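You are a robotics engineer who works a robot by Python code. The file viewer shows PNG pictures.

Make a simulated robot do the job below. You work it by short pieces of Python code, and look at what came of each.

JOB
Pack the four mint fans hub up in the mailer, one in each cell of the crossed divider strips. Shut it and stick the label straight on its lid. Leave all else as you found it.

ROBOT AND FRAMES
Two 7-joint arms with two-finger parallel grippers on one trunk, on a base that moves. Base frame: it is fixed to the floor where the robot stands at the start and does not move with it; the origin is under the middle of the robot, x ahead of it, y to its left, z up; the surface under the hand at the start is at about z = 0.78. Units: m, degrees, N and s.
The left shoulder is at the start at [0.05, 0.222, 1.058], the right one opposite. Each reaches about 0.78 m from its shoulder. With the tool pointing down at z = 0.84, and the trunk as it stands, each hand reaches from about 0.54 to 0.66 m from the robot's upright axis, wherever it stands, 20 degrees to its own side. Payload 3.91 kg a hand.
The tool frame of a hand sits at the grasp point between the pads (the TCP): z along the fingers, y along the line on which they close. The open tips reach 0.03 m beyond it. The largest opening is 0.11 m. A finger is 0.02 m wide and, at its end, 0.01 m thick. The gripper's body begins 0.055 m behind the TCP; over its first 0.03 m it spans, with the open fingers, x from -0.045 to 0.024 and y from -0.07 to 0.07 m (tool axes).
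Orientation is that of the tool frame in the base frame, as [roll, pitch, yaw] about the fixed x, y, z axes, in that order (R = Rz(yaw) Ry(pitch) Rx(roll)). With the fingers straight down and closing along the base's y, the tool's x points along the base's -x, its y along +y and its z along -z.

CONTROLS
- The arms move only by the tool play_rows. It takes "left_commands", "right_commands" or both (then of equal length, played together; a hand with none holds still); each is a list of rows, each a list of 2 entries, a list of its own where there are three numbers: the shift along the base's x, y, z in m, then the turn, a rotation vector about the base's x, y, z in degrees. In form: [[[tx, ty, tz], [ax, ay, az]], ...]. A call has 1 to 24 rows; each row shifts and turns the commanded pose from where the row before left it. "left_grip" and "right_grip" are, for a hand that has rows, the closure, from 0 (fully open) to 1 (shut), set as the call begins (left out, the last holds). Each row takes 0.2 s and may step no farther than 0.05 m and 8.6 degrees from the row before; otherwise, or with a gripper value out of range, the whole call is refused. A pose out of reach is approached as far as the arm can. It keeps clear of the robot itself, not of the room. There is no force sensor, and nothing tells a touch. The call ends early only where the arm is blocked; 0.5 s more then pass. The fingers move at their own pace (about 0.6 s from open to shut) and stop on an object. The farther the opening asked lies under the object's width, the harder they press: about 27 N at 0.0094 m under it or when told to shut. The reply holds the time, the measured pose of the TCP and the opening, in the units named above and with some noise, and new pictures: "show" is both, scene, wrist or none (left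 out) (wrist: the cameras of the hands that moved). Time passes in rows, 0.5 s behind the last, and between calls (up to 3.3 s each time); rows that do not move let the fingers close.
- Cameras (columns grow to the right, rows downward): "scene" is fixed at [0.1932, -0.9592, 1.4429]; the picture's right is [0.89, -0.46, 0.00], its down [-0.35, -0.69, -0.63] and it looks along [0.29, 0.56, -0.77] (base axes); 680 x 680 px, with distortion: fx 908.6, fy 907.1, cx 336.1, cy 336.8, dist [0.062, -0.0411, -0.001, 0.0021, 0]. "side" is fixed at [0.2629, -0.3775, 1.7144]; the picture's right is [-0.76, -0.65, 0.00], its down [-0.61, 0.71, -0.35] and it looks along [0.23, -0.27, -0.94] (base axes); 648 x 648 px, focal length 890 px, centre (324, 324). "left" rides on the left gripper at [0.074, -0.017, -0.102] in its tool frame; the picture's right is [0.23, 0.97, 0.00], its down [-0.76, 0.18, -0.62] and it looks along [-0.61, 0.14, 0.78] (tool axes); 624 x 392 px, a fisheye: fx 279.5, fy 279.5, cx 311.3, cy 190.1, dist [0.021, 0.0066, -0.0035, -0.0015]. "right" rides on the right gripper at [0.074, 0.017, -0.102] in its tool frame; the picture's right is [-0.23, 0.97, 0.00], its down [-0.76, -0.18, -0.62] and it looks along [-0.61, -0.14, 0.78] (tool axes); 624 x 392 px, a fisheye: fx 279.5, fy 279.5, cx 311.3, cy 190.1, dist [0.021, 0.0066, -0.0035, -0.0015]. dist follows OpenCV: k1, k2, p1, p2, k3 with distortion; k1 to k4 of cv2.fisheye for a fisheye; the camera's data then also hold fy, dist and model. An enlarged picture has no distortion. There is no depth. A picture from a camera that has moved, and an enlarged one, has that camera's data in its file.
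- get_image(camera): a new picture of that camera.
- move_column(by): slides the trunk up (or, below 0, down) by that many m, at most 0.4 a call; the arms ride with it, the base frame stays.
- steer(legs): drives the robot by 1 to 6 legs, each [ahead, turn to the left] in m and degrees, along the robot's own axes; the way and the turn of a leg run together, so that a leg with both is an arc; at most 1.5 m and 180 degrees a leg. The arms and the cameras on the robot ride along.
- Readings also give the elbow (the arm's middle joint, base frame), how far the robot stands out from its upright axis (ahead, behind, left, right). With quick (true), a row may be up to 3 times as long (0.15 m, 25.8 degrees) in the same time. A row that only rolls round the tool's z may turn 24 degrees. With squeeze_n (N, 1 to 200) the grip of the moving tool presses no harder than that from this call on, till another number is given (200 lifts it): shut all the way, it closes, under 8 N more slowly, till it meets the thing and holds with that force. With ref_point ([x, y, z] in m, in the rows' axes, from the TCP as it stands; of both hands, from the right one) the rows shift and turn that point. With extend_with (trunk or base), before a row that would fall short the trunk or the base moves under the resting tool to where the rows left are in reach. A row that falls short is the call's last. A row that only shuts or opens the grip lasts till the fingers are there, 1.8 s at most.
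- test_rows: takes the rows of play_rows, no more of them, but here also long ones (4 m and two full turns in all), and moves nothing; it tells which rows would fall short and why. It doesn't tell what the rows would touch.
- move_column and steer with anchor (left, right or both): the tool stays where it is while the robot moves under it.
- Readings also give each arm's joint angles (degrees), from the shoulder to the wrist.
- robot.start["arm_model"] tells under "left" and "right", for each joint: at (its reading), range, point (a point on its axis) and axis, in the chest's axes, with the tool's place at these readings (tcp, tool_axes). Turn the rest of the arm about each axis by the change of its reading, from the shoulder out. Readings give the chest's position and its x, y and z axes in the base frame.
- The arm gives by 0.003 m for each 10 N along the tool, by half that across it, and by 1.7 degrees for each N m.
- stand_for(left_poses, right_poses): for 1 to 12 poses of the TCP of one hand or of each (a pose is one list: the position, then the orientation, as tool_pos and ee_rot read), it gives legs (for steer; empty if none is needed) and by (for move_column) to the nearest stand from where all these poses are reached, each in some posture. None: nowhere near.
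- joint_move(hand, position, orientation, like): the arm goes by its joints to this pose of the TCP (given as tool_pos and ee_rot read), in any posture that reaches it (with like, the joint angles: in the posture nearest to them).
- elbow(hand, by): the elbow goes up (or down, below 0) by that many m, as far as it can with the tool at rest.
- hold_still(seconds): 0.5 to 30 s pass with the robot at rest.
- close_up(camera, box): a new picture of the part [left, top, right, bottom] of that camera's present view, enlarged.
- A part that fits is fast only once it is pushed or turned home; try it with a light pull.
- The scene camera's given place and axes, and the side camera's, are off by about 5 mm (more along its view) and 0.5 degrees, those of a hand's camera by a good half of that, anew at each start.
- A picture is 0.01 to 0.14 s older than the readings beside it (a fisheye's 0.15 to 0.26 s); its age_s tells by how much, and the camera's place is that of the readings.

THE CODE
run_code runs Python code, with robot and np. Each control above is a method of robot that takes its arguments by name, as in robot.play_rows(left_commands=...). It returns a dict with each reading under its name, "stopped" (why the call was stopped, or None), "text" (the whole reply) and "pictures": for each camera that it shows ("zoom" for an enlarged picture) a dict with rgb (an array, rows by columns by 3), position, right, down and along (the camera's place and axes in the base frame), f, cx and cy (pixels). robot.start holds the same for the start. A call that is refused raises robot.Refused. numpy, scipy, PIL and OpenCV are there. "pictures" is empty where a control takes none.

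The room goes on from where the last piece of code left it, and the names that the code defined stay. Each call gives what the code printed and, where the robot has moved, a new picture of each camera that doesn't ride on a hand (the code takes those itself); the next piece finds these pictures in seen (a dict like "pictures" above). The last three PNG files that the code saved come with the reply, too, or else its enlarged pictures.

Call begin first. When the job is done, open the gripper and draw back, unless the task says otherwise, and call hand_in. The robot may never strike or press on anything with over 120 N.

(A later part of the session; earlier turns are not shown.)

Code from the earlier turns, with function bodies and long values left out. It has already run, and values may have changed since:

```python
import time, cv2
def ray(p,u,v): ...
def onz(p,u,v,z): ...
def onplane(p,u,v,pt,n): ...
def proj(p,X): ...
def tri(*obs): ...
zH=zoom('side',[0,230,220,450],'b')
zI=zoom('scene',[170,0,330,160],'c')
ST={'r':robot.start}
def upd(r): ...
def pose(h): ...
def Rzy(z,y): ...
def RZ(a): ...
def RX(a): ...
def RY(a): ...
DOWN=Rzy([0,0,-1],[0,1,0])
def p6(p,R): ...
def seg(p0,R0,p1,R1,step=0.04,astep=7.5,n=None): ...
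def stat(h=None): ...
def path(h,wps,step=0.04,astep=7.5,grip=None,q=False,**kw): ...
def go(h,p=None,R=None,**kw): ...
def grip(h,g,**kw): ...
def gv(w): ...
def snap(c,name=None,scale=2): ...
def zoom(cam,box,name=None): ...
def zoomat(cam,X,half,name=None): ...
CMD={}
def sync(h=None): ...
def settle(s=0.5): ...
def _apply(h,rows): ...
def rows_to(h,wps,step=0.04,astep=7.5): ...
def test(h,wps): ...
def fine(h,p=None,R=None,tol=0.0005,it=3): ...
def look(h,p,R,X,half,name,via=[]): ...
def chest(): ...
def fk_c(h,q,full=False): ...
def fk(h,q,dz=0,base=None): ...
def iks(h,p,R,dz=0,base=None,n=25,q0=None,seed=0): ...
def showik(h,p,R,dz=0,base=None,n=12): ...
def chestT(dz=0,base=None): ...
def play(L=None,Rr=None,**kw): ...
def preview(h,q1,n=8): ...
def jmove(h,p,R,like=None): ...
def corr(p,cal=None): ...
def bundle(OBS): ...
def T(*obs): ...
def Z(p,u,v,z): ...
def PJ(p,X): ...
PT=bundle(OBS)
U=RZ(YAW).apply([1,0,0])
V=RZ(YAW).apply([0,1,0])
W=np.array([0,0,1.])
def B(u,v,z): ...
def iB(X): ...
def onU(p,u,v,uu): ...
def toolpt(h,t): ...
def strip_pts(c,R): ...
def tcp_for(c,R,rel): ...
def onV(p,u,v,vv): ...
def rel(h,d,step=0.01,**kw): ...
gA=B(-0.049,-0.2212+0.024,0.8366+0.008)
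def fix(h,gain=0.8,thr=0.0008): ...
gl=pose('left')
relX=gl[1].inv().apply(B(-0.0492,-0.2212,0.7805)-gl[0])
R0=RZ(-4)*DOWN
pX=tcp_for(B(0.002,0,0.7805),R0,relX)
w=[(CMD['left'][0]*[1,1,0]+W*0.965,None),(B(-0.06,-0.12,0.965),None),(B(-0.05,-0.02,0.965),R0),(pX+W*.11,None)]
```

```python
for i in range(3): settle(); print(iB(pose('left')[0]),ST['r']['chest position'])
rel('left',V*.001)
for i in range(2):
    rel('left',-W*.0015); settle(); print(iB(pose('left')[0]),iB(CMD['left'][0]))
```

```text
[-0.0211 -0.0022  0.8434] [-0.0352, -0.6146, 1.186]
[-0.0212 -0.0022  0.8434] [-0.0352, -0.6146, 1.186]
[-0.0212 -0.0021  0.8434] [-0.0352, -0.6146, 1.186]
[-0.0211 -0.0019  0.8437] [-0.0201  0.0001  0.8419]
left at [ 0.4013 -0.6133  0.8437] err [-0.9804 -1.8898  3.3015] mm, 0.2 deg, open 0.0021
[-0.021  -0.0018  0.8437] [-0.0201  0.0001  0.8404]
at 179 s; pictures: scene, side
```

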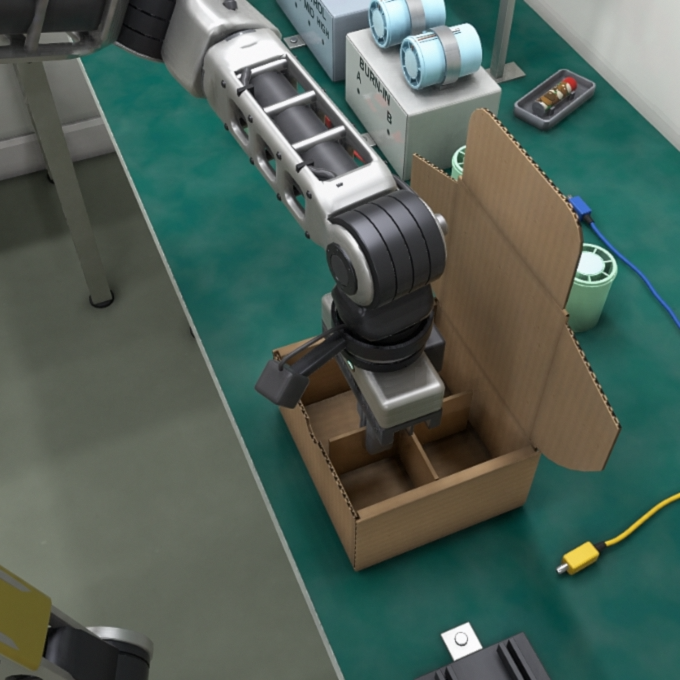

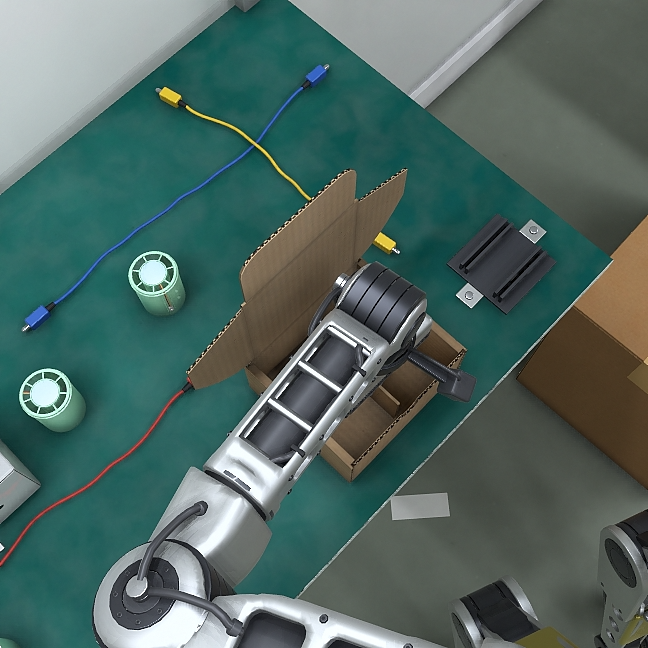

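```python
rel('left',W*.003-V*.001); settle(); grip('left',gv(0.008)); grip('left',gv(0.025))
rel('left',W*.06,step=0.015); settle()
a=zoomat('left',B(0,0,0.84),130,'a'); b=zoomat('scene',B(0,0,0.83),160,'b')
```

```text
left opening 0.0081
left opening 0.0251
at 183 s; pictures: scene, side, a.png, b.png
```

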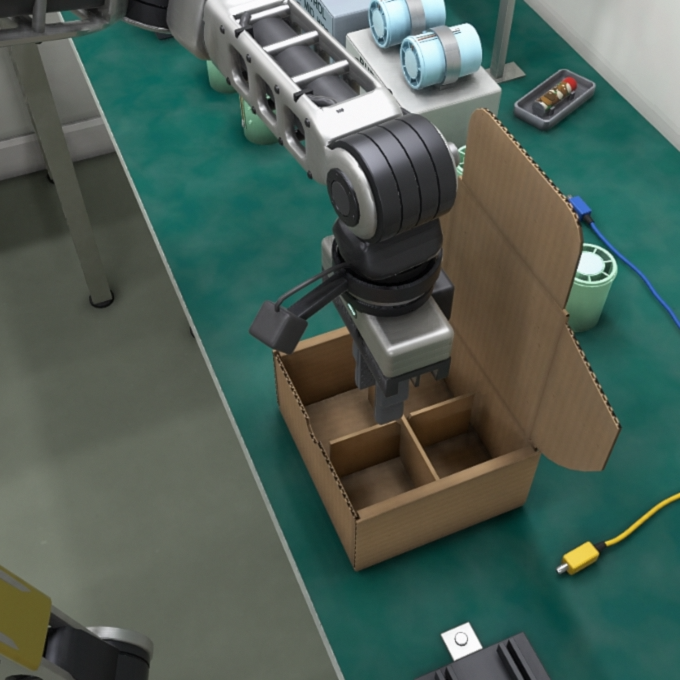

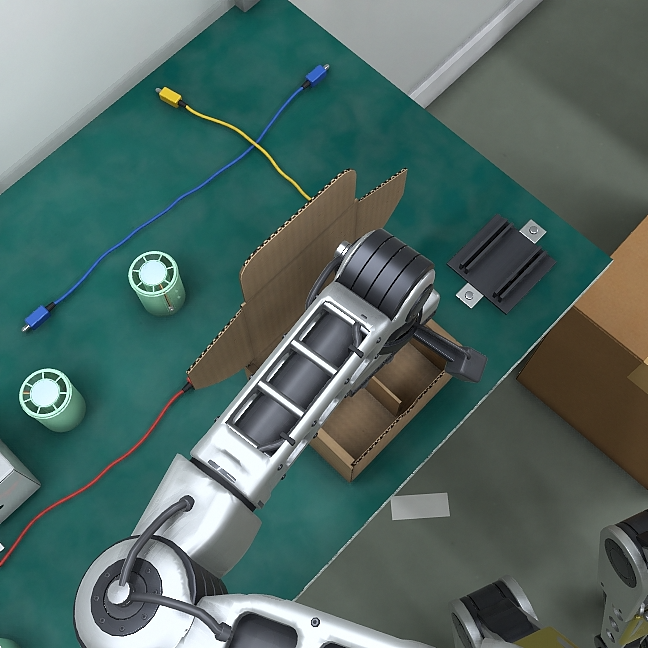

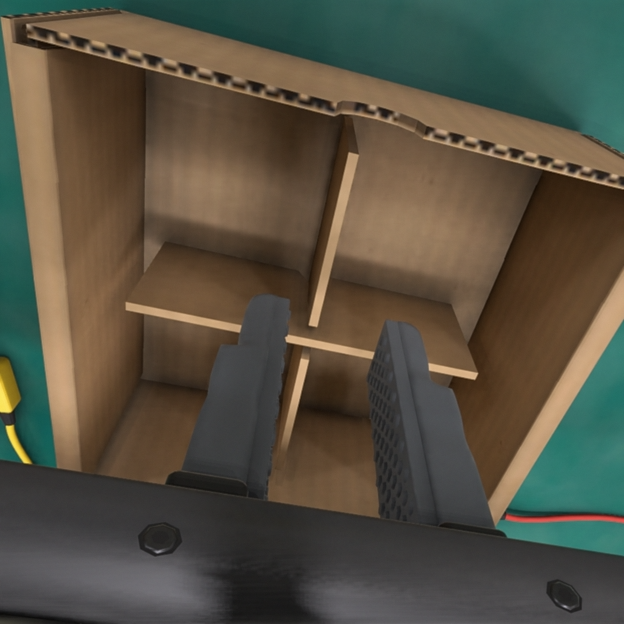

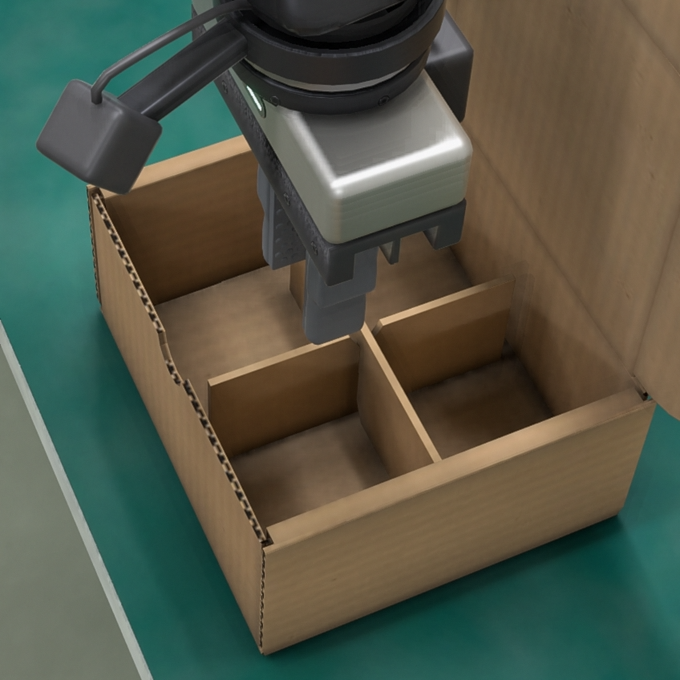

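```python
print('A near',iB(T((a,353,154),(b,209,381))[0]),'A mouth',iB(Z(a,314,326,0.836)))
print('B',onU(a,127,307,0.001),onU(a,476,376,0.001),onU(a,166,242,-0.0005),onU(a,451,303,-0.0005))
grip('left',1.0)
go('left',B(0.001,-0.002,0.890)); print(fix('left'))
for z in (0.876,0.870,0.866,0.863,0.861):
    go('left',B(0.001,-0.002,z),step=0.003,q=True); settle(); print(z,iB(pose('left')[0]))
    if pose('left')[0][2]-z>0.004: break
a=zoomat('left',B(0,0,0.84),130,'a'); b=zoomat('scene',B(0,0,0.83),160,'b')
```

```text
A near [-0.0618 -0.0029  0.8378] A mouth [-0.0059 -0.0026  0.836 ]
B [ 0.001  -0.0661  0.8358] [0.001  0.0603 0.8368] [-0.0005 -0.0661  0.7794] [-0.0005  0.0604  0.7801]
left opening 0.0
left at [ 0.423  -0.616   0.8882] err [-0.1935 -1.0577 -1.8   ] mm, 0.3 deg, open 0.0
[ 0.7  0.4 -0.8]
0.876 [-0.0002 -0.0021  0.876 ]
0.87 [ 0.0019 -0.0022  0.871 ]
left at [ 0.4231 -0.6149  0.869 ] err [-0.0935  0.0423  3.    ] mm, 0.3 deg, open 0.0
0.866 [ 0.0009 -0.002   0.869 ]
left at [ 0.4231 -0.6149  0.8689] err [-0.0935  0.0423  5.9   ] mm, 0.3 deg, open 0.0
0.863 [ 0.001  -0.002   0.8689]
at 191 s; pictures: scene, side, a.png, b.png
```

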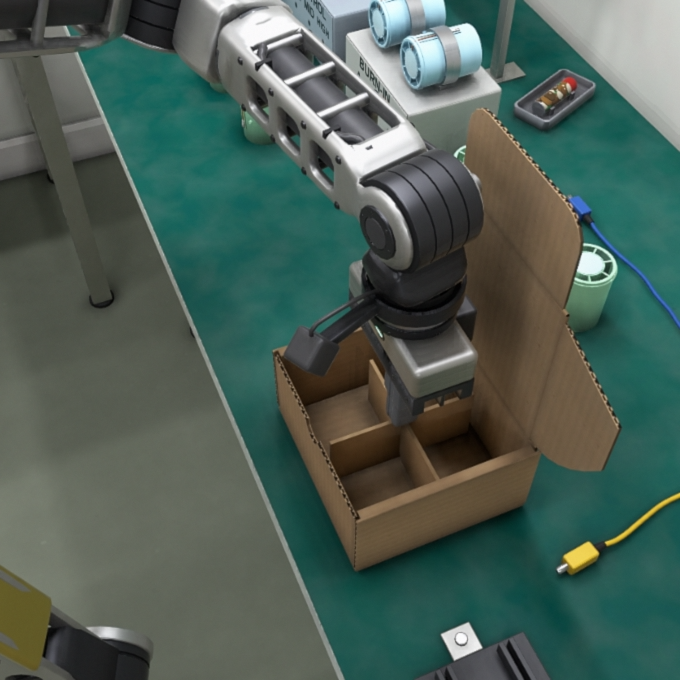

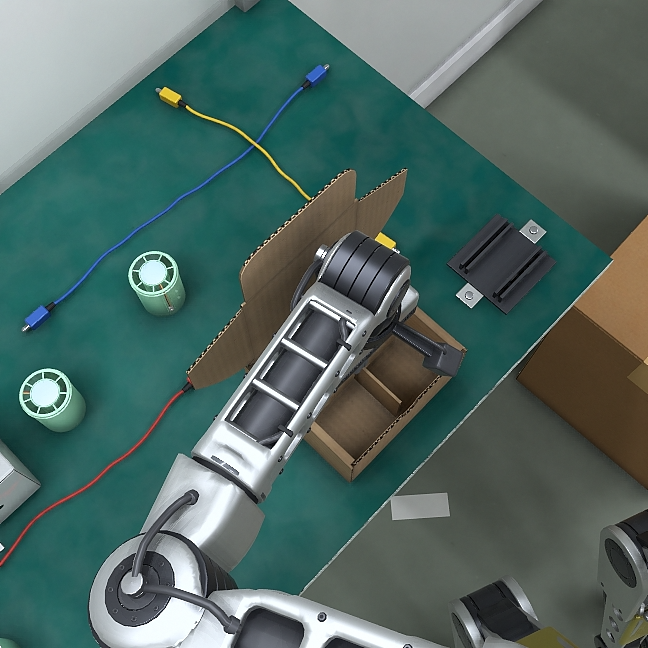

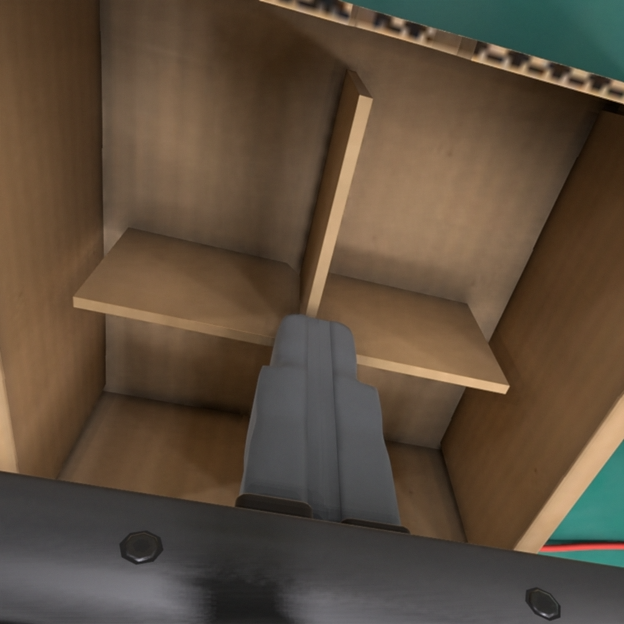

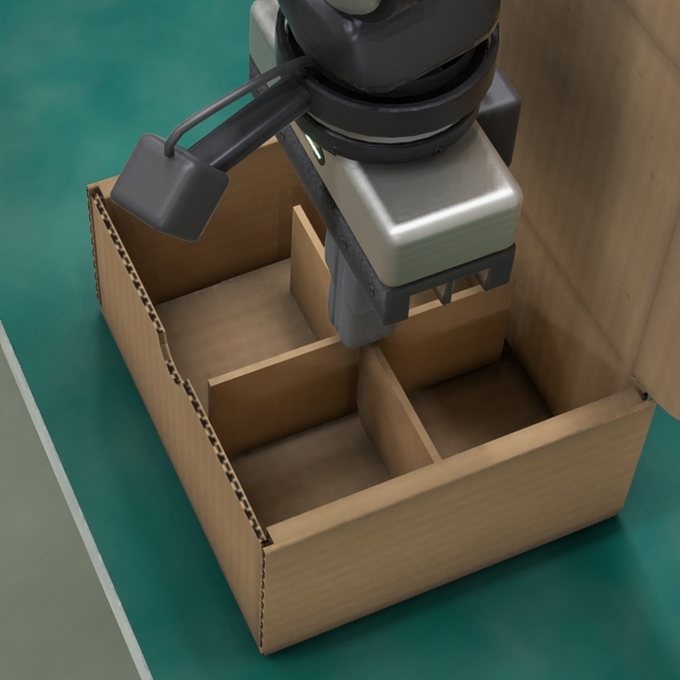

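```python
XC=np.array([0.001,-0.003])
def TOOL(yaw,lean=0): return RZ(yaw)*RY(-lean)*DOWN
print(TOOL(0,25).apply([0,0,1]))
rel('left',W*.05,step=0.02)
w=[(B(-0.04,0.0,0.97),None),(B(-0.04,0.12,1.02),None),(B(0.05,0.24,1.04),TOOL(-10,15))]
test('left',w); path('left',w,grip=0); settle(); stat('left')
a=snap('left','a'); lf1=zoomat('left',[0.65,-0.46,0.84],110,'b')
```

```text
[ 0.4226  0.     -0.9063]
every row is in reach
left at [ 0.4913 -0.3755  1.0388] err [ 2.3448  1.4499 -1.2   ] mm, 0.2 deg, open 0.1098
left [0.4913, -0.3759, 1.0389] [179.9, 14.8, 170.0] open 0.1098 q [65.1, 94.0, -59.0, 115.8, 85.0, -83.2, 38.3] el [0.2354, -0.1693, 1.1956]
at 195 s; pictures: scene, side, a.png, b.png
```

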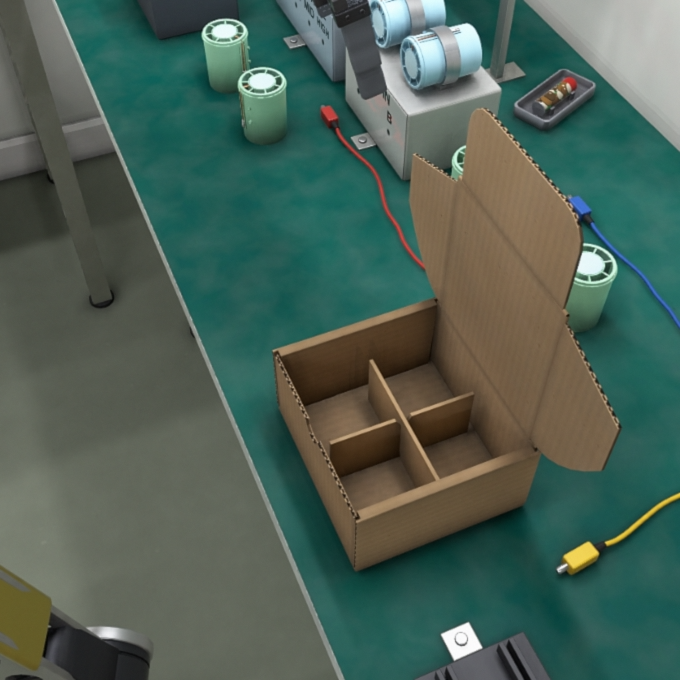

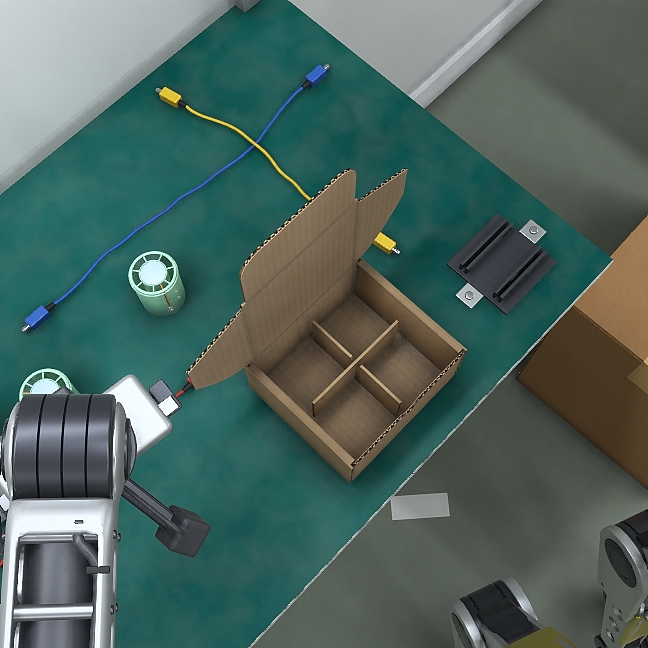

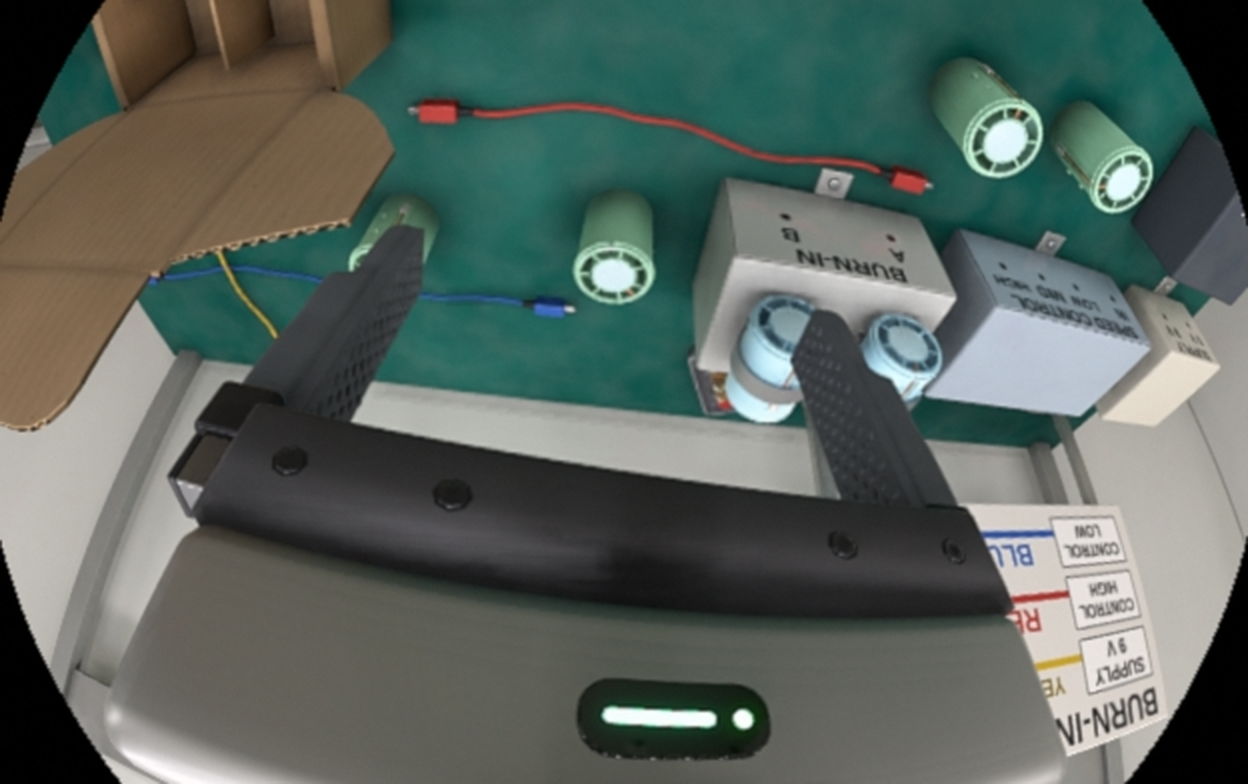

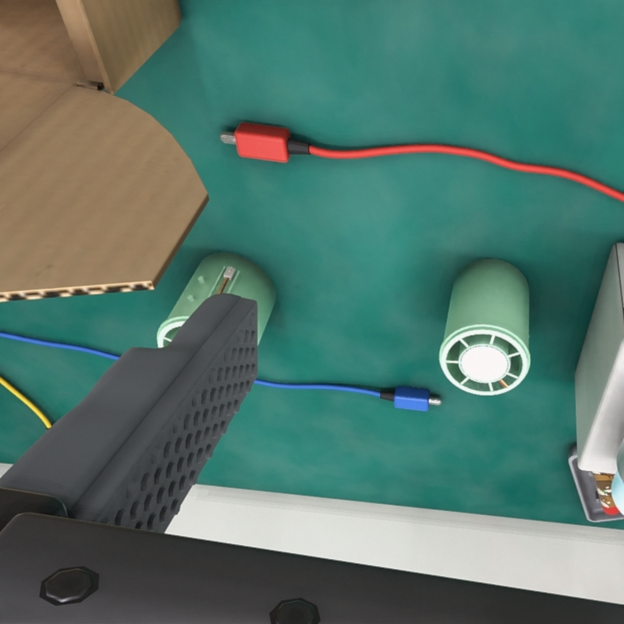

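```python
F2,e=T((lf1,484,362),(zH,131,479));print(F2,e)
F3,e=T((a,1008/2,140/2),(zI,391,341));print(F3,e)
F4,e=T((a,1122/2,180/2),(zI,237,133));print(F4,e)
F1=PT['fan1']
print('burn-in corner',Z(a,728/2,178/2,0.777),Z(a,736/2,257/2,0.86))
def gp(F,R,zc=None,d=0.024):
    c=np.array(F,float).copy()
    if zc is not None:c[2]=zc
    return c-R.apply([0,0,d])
for nm,Fi,yw in(('f1',F1,-45),('f1',F1,-60),('f2',F2,-5),('f2',F2,15)):
    R=TOOL(yw,25);p=gp(Fi,R,0.838);print(nm,yw,p)
    o=iks('left',p,R,q0=np.array([70,40,-80,80,80,-70,30.]))
    for m,q in o: print(np.round(q),np.round(fk('left',q)[2][[3,5]],3))
```

```text
[ 0.647  -0.3834  0.8384] [0.0011, 0.0011]
[ 0.5026 -0.1616  0.8449] [0.0022, 0.0022]
[ 0.4981 -0.0722  0.8574] [0.0021, 0.0021]
burn-in corner [ 0.6007 -0.3089  0.777 ] [ 0.6047 -0.3103  0.86  ]
f1 -45 [ 0.6476 -0.5437  0.8598]
[ 54.  49. -59.  67.  71. -59.  -7.] [[ 0.358 -0.321  1.071]
 [ 0.591 -0.487  1.032]]
f1 -60 [ 0.6497 -0.5421  0.8598]
[ 55.  47. -56.  60.  79. -62. -30.] [[ 0.361 -0.33   1.07 ]
 [ 0.609 -0.473  1.032]]
f2 -5 [ 0.6369 -0.3825  0.8598]
[ 44.  67. -56.  78.  62. -56.  34.] [[ 0.312 -0.237  1.099]
 [ 0.557 -0.376  1.032]]
f2 15 [ 0.6372 -0.386   0.8598]
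[ 51.  64. -64.  79.  54. -63.  60.] [[ 0.326 -0.252  1.1  ]
 [ 0.56  -0.407  1.032]]
at 195 s; pictures: none, as the robot has not moved
```

```python
from scipy import ndimage as ndi
def hub(p,X,z=0.840,dbg=None):
    q=corr(p);u,v=proj(q,X);im=p['rgb'].astype(float)
    d=np.linalg.norm(np.array(X)-q['position']);rpx=0.0135/d*q['f']
    yy,xx=np.mgrid[:im.shape[0],:im.shape[1]]
    near=(xx-u)**2+(yy-v)**2<(2.6*rpx)**2
    sc=im[...,0]*0.5+im[...,2]*0.5
    th=0.88*np.percentile(sc[near],97)
    m=(sc>th)&near
    k=max(3,int(rpx*0.5))|1
    m=cv2.morphologyEx(m.astype(np.uint8),cv2.MORPH_OPEN,cv2.getStructuringElement(cv2.MORPH_ELLIPSE,(k,k)))
    cs,_=cv2.findContours(m,cv2.RETR_EXTERNAL,cv2.CHAIN_APPROX_NONE)
    c=max(cs,key=cv2.contourArea)[:,0,:]
    P=np.array([onz(q,x,y,z)[:2] for x,y in c[::3]])
    A=np.c_[2*P,np.ones(len(P))];s=np.linalg.lstsq(A,(P**2).sum(1),rcond=None)[0]
    r=np.sqrt(s[2]+s[0]**2+s[1]**2);res=np.std(np.linalg.norm(P-s[:2],axis=1)-r)
    print('hub',s[:2],'r %.4f res %.4f'%(r,res))
    return np.array([s[0],s[1],z]),proj(q,[s[0],s[1],z])
print(hub(zH,F1),hub(zH,F2),hub(lf1,F2))
R1=TOOL(-45,25);g1=gp(F1,R1,0.838)
w=[([0.59,-0.42,1.0],R1),(g1+W*.07,None)]
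test('left',w+[(g1,None)]); path('left',w,grip=gv(0.085)); settle(); stat('left')
a=zoomat('left',F1,70,'a'); h1,uv=hub(a,F1); print(T((a,*uv),(zH,*hub(zH,F1)[1])))
```

```text
hub [ 0.655  -0.5507] r 0.0136 res 0.0001
hub [ 0.6462 -0.3824] r 0.0136 res 0.0001
hub [ 0.6472 -0.3844] r 0.0137 res 0.0004
(array([ 0.655 , -0.5507,  0.84  ]), array([449.9402, 125.4297])) (array([ 0.6462, -0.3824,  0.84  ]), array([131.4044, 479.0727])) (array([ 0.6472, -0.3844,  0.84  ]), array([483.9488, 364.3093]))
every row is in reach
left at [ 0.6477 -0.5429  0.9312] err [0.1364 0.7677 1.4486] mm, 0.4 deg, open 0.0847
left [0.6475, -0.5429, 0.9312] [-179.9, 24.8, 135.2] open 0.0847 q [66.5, 53.9, -68.7, 73.0, 77.8, -63.2, -2.7] el [0.3673, -0.3078, 1.117]
hub [ 0.6518 -0.5525] r 0.0138 res 0.0001
hub [ 0.655  -0.5507] r 0.0136 res 0.0001
(array([ 0.6526, -0.5511,  0.8416]), [0.0018, 0.0018])
at 198 s; pictures: scene, side, a.png
```

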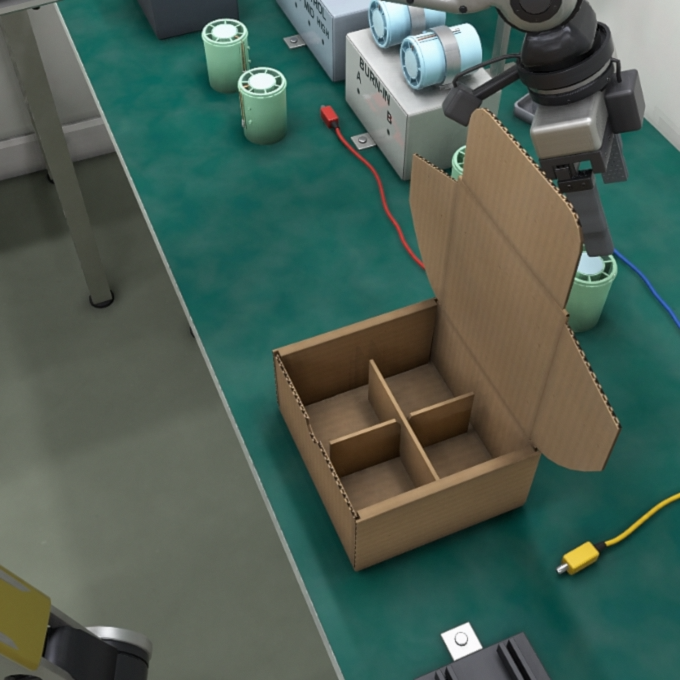

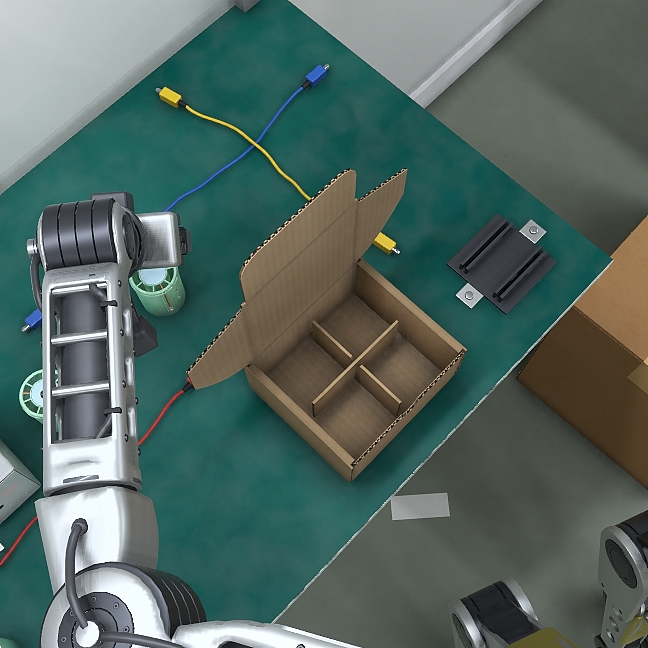

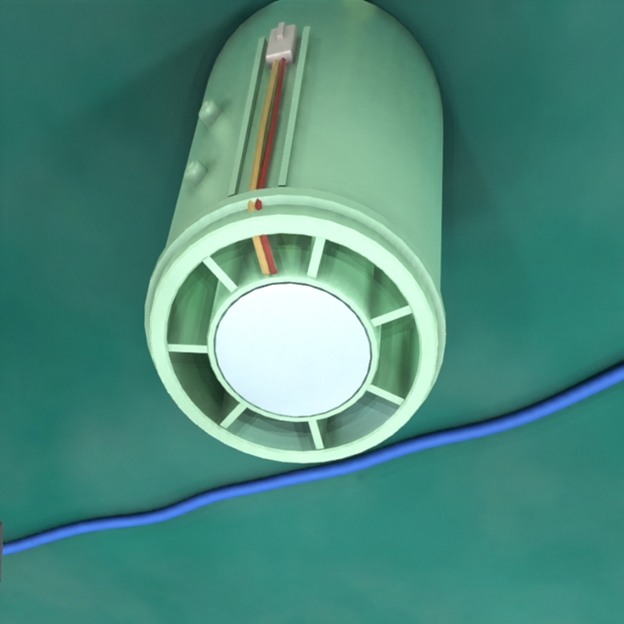

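```python
g1=gp([0.6518,-0.5518,0],R1,0.8375)
go('left',g1+W*.02,step=0.015); go('left',g1,step=0.007); settle(); print(pose('left')[0]-g1)
grip('left',1.0,squeeze_n=22); settle(); gl=pose('left'); print(gl[0]-g1)
a=zoomat('left',F1,90,'a'); b=zoomat('scene',F1,60,'b')
rel('left',W*.02,step=0.006); settle()
c=zoomat('scene',F1,60,'c'); stat('left')
```

```text
left at [ 0.6445 -0.5449  0.8796] err [-0.1279 -0.2721  0.3486] mm, 0.3 deg, open 0.0847
left at [ 0.6437 -0.5448  0.8591] err [-0.9279 -0.1721 -0.1514] mm, 0.3 deg, open 0.0847
[-0.0004 -0.0004  0.0003]
left opening 0.0514
[ 0.0007 -0.0003  0.0003]
left [0.646, -0.5443, 0.8791] [-179.9, 24.8, 135.2] open 0.0514 q [61.0, 51.3, -68.6, 69.2, 76.1, -57.3, -4.1] el [0.3669, -0.3134, 1.0958]
at 204 s; pictures: scene, side, a.png, b.png, c.png
```

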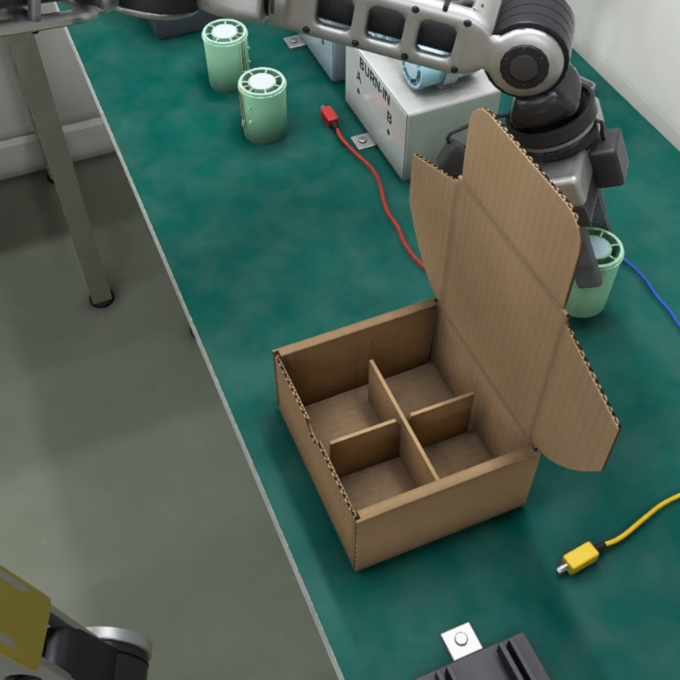

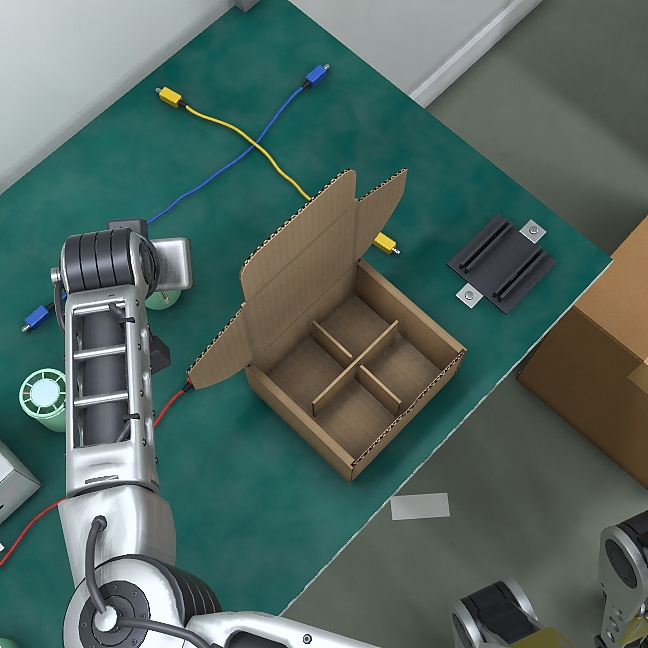

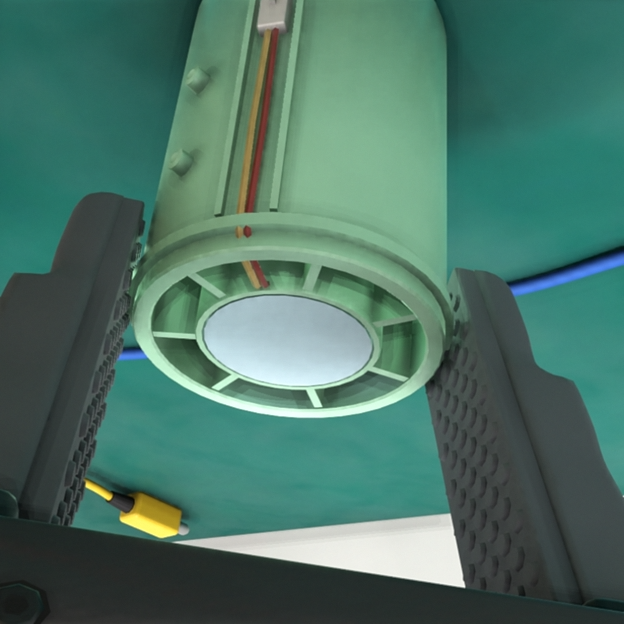

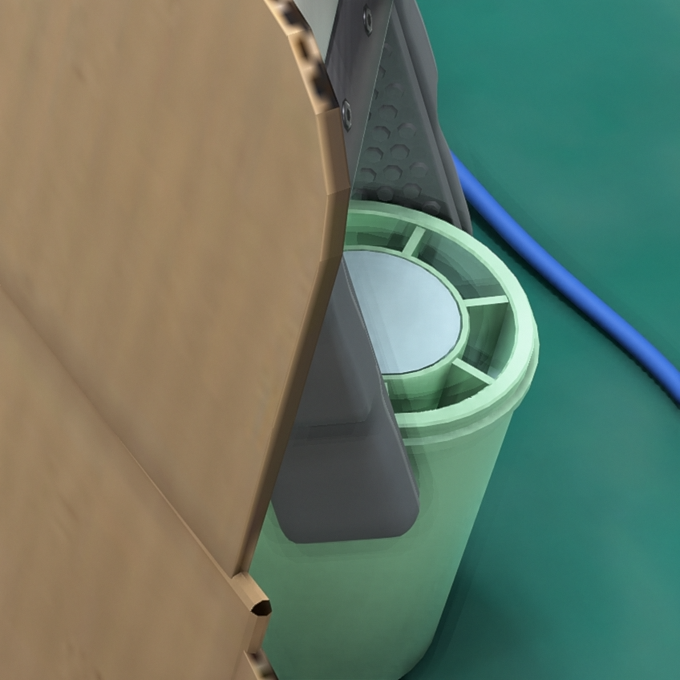

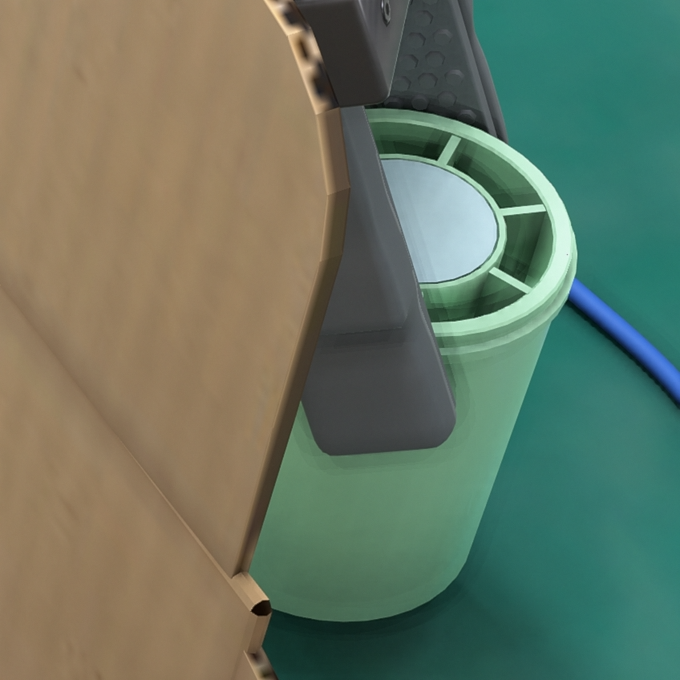

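```python
RP=TOOL(-44,25)
def cellp(su,sv,R,dz=0,off=0.032): return gp(B(XC[0]+su*off,XC[1]+sv*off,0),R,0.8375+0.003+dz)
pc=cellp(1,-1,RP)
w=[([0.645,-0.544,0.96],None),([0.59,-0.40,0.96],None),([0.47,-0.39,0.96],None),([0.40,-0.50,0.96],None),(B(-0.01,-0.03,0.96),RP),(pc*[1,1,0]+W*0.955,None)]
test('left',w+[(pc,None)]); path('left',w,step=0.03); settle(); stat('left'); print(pose('left')[0]-CMD['left'][0])
a=zoomat('left',toolpt('left',[0,0,.05]),130,'a'); b=zoomat('scene',B(0.03,-0.03,0.89),130,'b')
```

```text
every row is in reach
left at [ 0.4458 -0.6405  0.9545] err [ 0.2825  2.5483 -0.5   ] mm, 0.1 deg, open 0.0514
left [0.4455, -0.6404, 0.9548] [-179.9, 25.1, 135.8] open 0.0514 q [62.3, 55.2, -69.8, 121.0, 57.8, -77.3, 45.0] el [0.3591, -0.2986, 1.1083]
[-0.      0.0026 -0.0002]
at 211 s; pictures: scene, side, a.png, b.png
```

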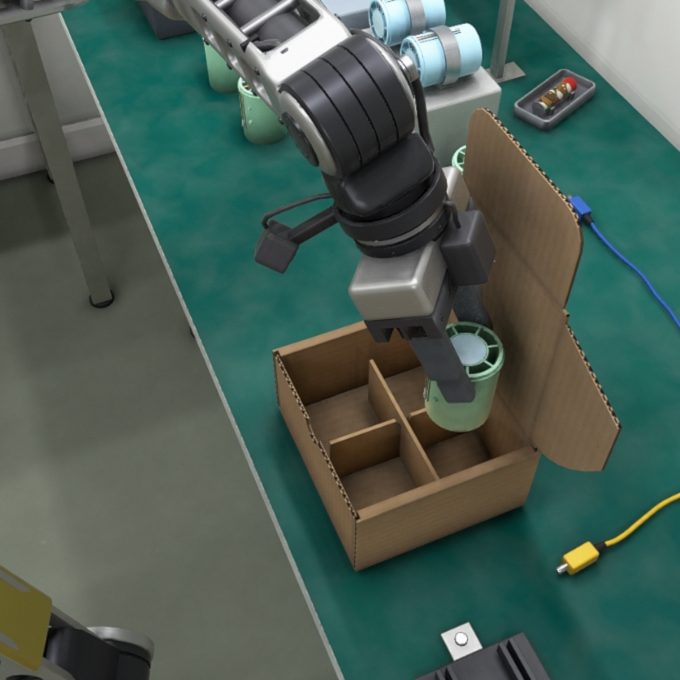

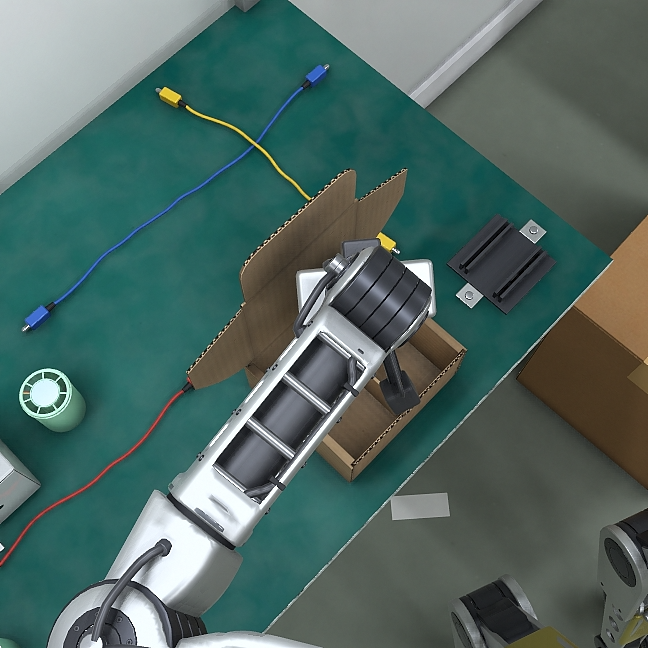

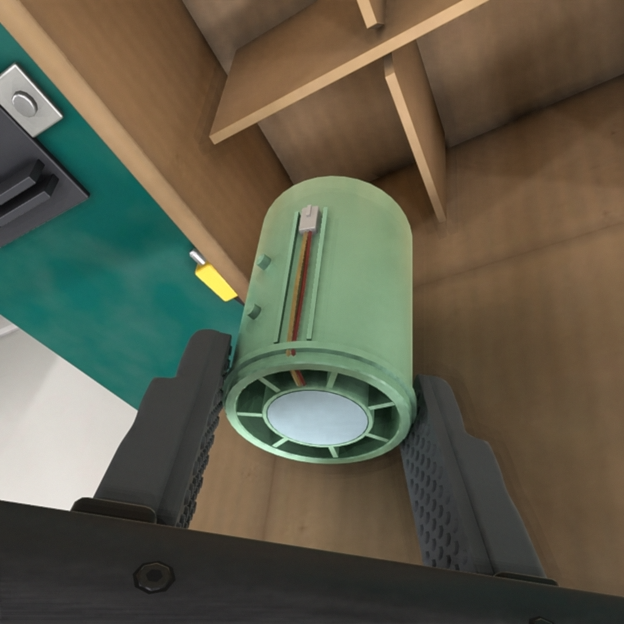

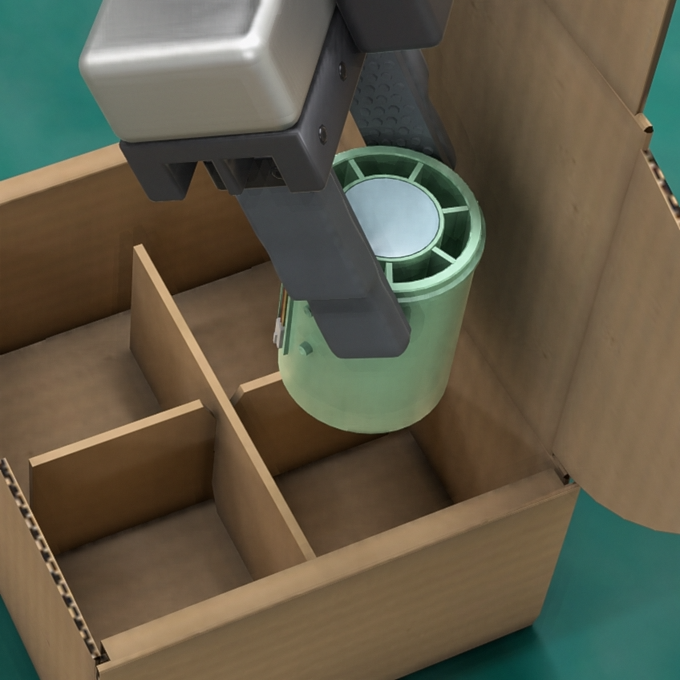

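```python
X,e=T((a,317,417),(b,391,217)); print(iB(X),e, 'model',iB(toolpt('left',[0,0,.024])+W*.004))
print('cross',iB(Z(a,384,47,0.8368)),iB(Z(b,221,398,0.8368)))
pc=cellp(1,-1,RP,off=0.0335)
go('left',pc+W*.066,step=0.012); settle(); e=pose('left')[0]-CMD['left'][0]; print(e)
b=zoomat('scene',B(0.03,-0.03,0.86),90,'b')
```

```text
[ 0.0335 -0.0311  0.9387] [0.001, 0.001] model [ 0.0328 -0.0324  0.9371]
cross [ 0.0002 -0.0022  0.8368] [ 0.0016 -0.0045  0.8368]
left at [ 0.4449 -0.643   0.928 ] err [-2.0092  1.6493 -0.2514] mm, 0.1 deg, open 0.0514
[-0.0017  0.0016 -0.0008]
at 213 s; pictures: scene, side, b.png
```

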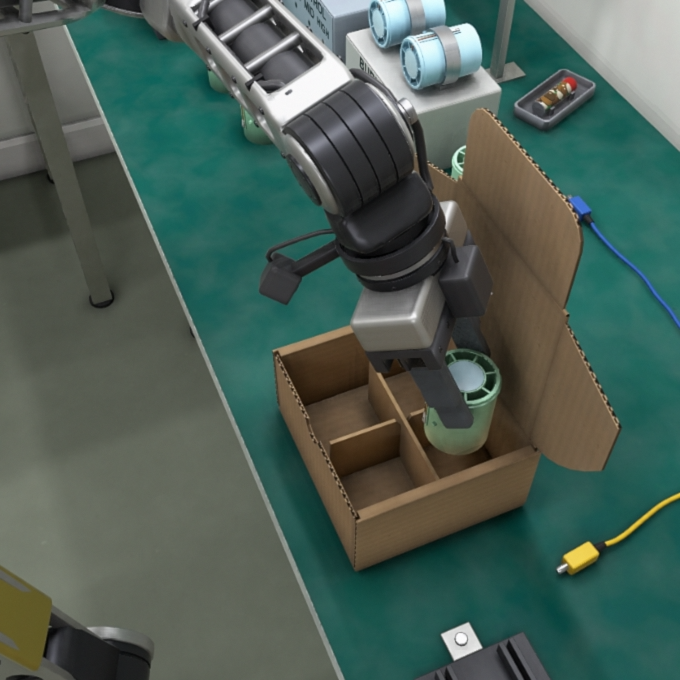

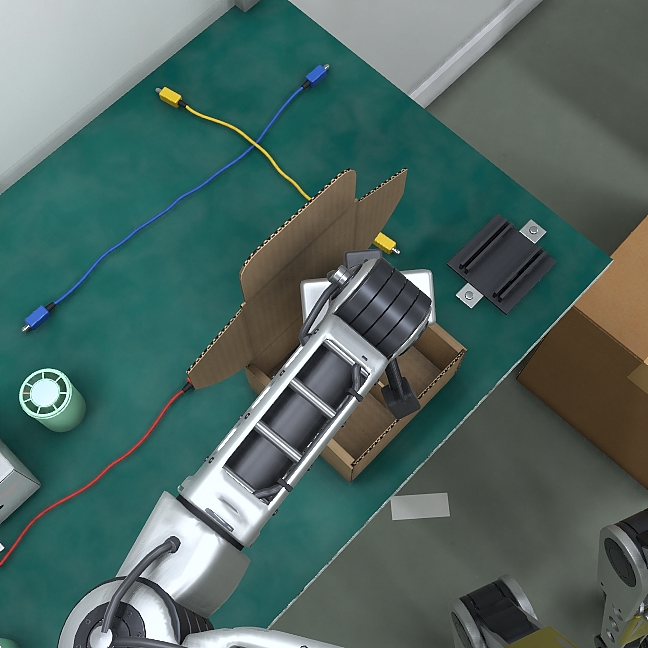

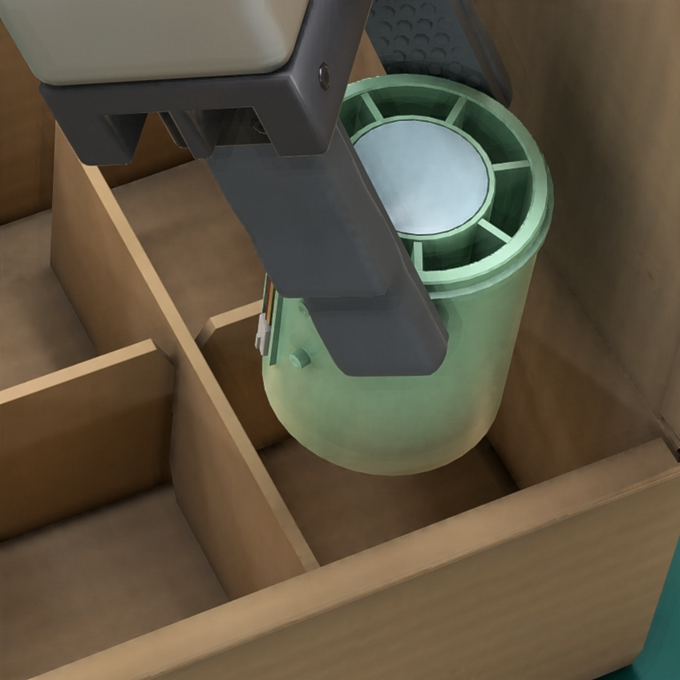

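```python
pc2=pc+U*.001-V*.001
def descend(h,p,dzs,step=0.006,lag=0.0022):
    for dz in dzs:
        go(h,p+W*dz,step=step,q=True); settle(); e=pose(h)[0]-CMD[h][0]; print(dz,np.round(e*1000,1))
        if e[2]>lag: return False
    return True
descend('left',pc2,[0.045,0.02,0.007,0.004,0.002])
a=zoomat('left',toolpt('left',[0,0,.03]),110,'a'); b=zoomat('scene',B(0.03,-0.03,0.85),80,'b')
```

```text
left at [ 0.4455 -0.6433  0.9075] err [-2.337   2.4166  0.2486] mm, 0.1 deg, open 0.0514
0.045 [-2.4  2.2  0.4]
0.02 [-1.6  1.4  0.3]
0.007 [ 1.   0.5 -1. ]
0.004 [-0.   0.  -0.6]
0.002 [-1.3  0.7 -1. ]
at 220 s; pictures: scene, side, a.png, b.png
```

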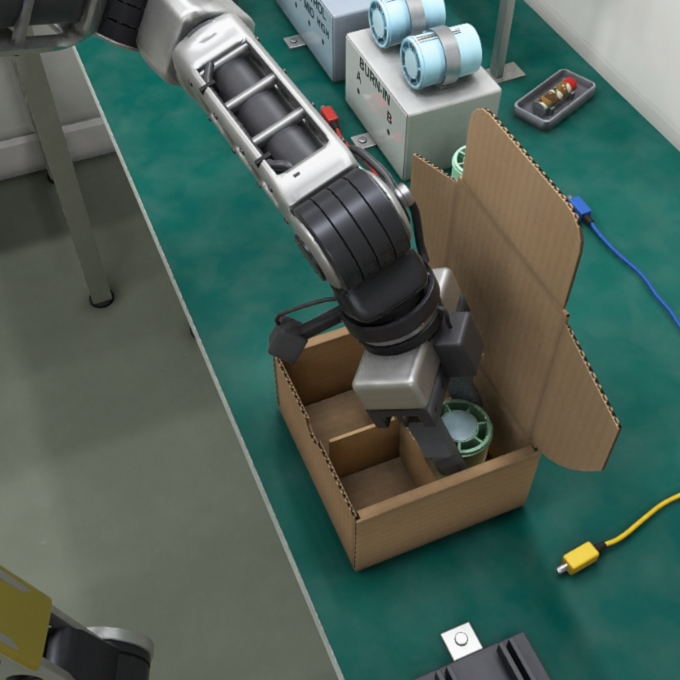

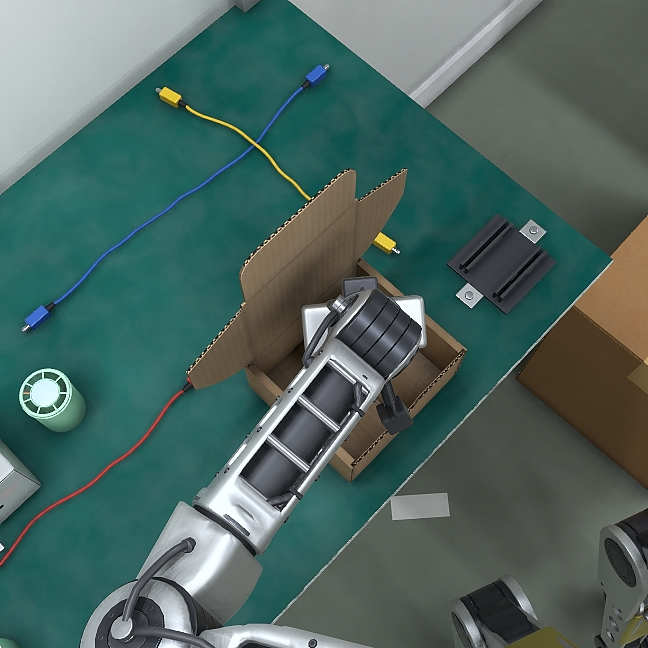

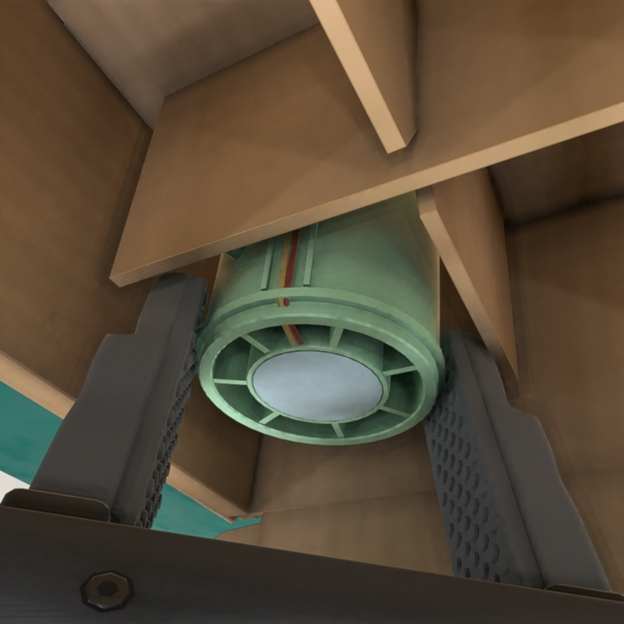

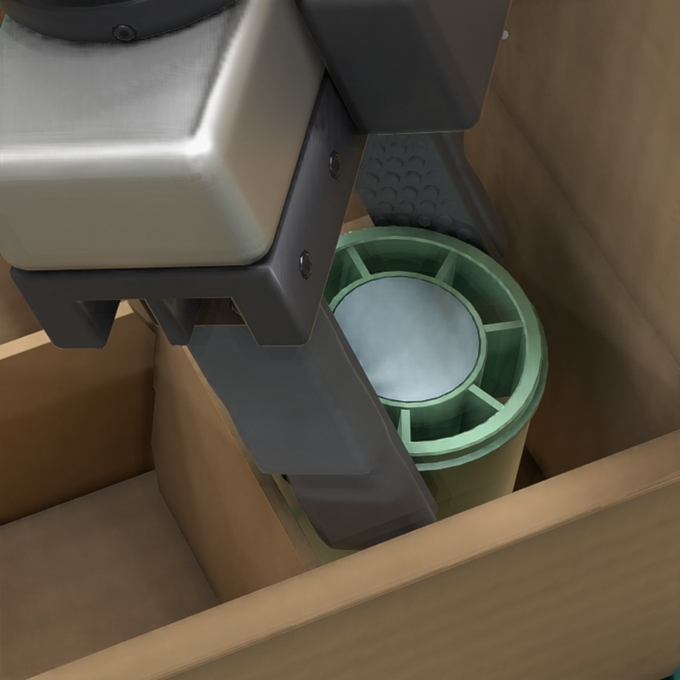

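```python
descend('left',pc2,[0.0,-0.0015],lag=0.0008)
grip('left',gv(0.057)); rel('left',W*.02,step=0.005); grip('left',gv(0.065)); rel('left',W*.06,step=0.02); settle()
a=zoomat('left',B(0.02,-0.02,0.84),130,'a'); print(iB(hub(a,B(0.035,-0.037,0.8445),0.8445)[0]))
```

```text
0.0 [0.1 0.8 0.3]
-0.0015 [0.1 0.8 1.8]
left opening 0.0564
left opening 0.0647
hub [ 0.453  -0.6503] r 0.0110 res 0.0019
[ 0.0332 -0.0351  0.8445]
at 226 s; pictures: scene, side, a.png
```

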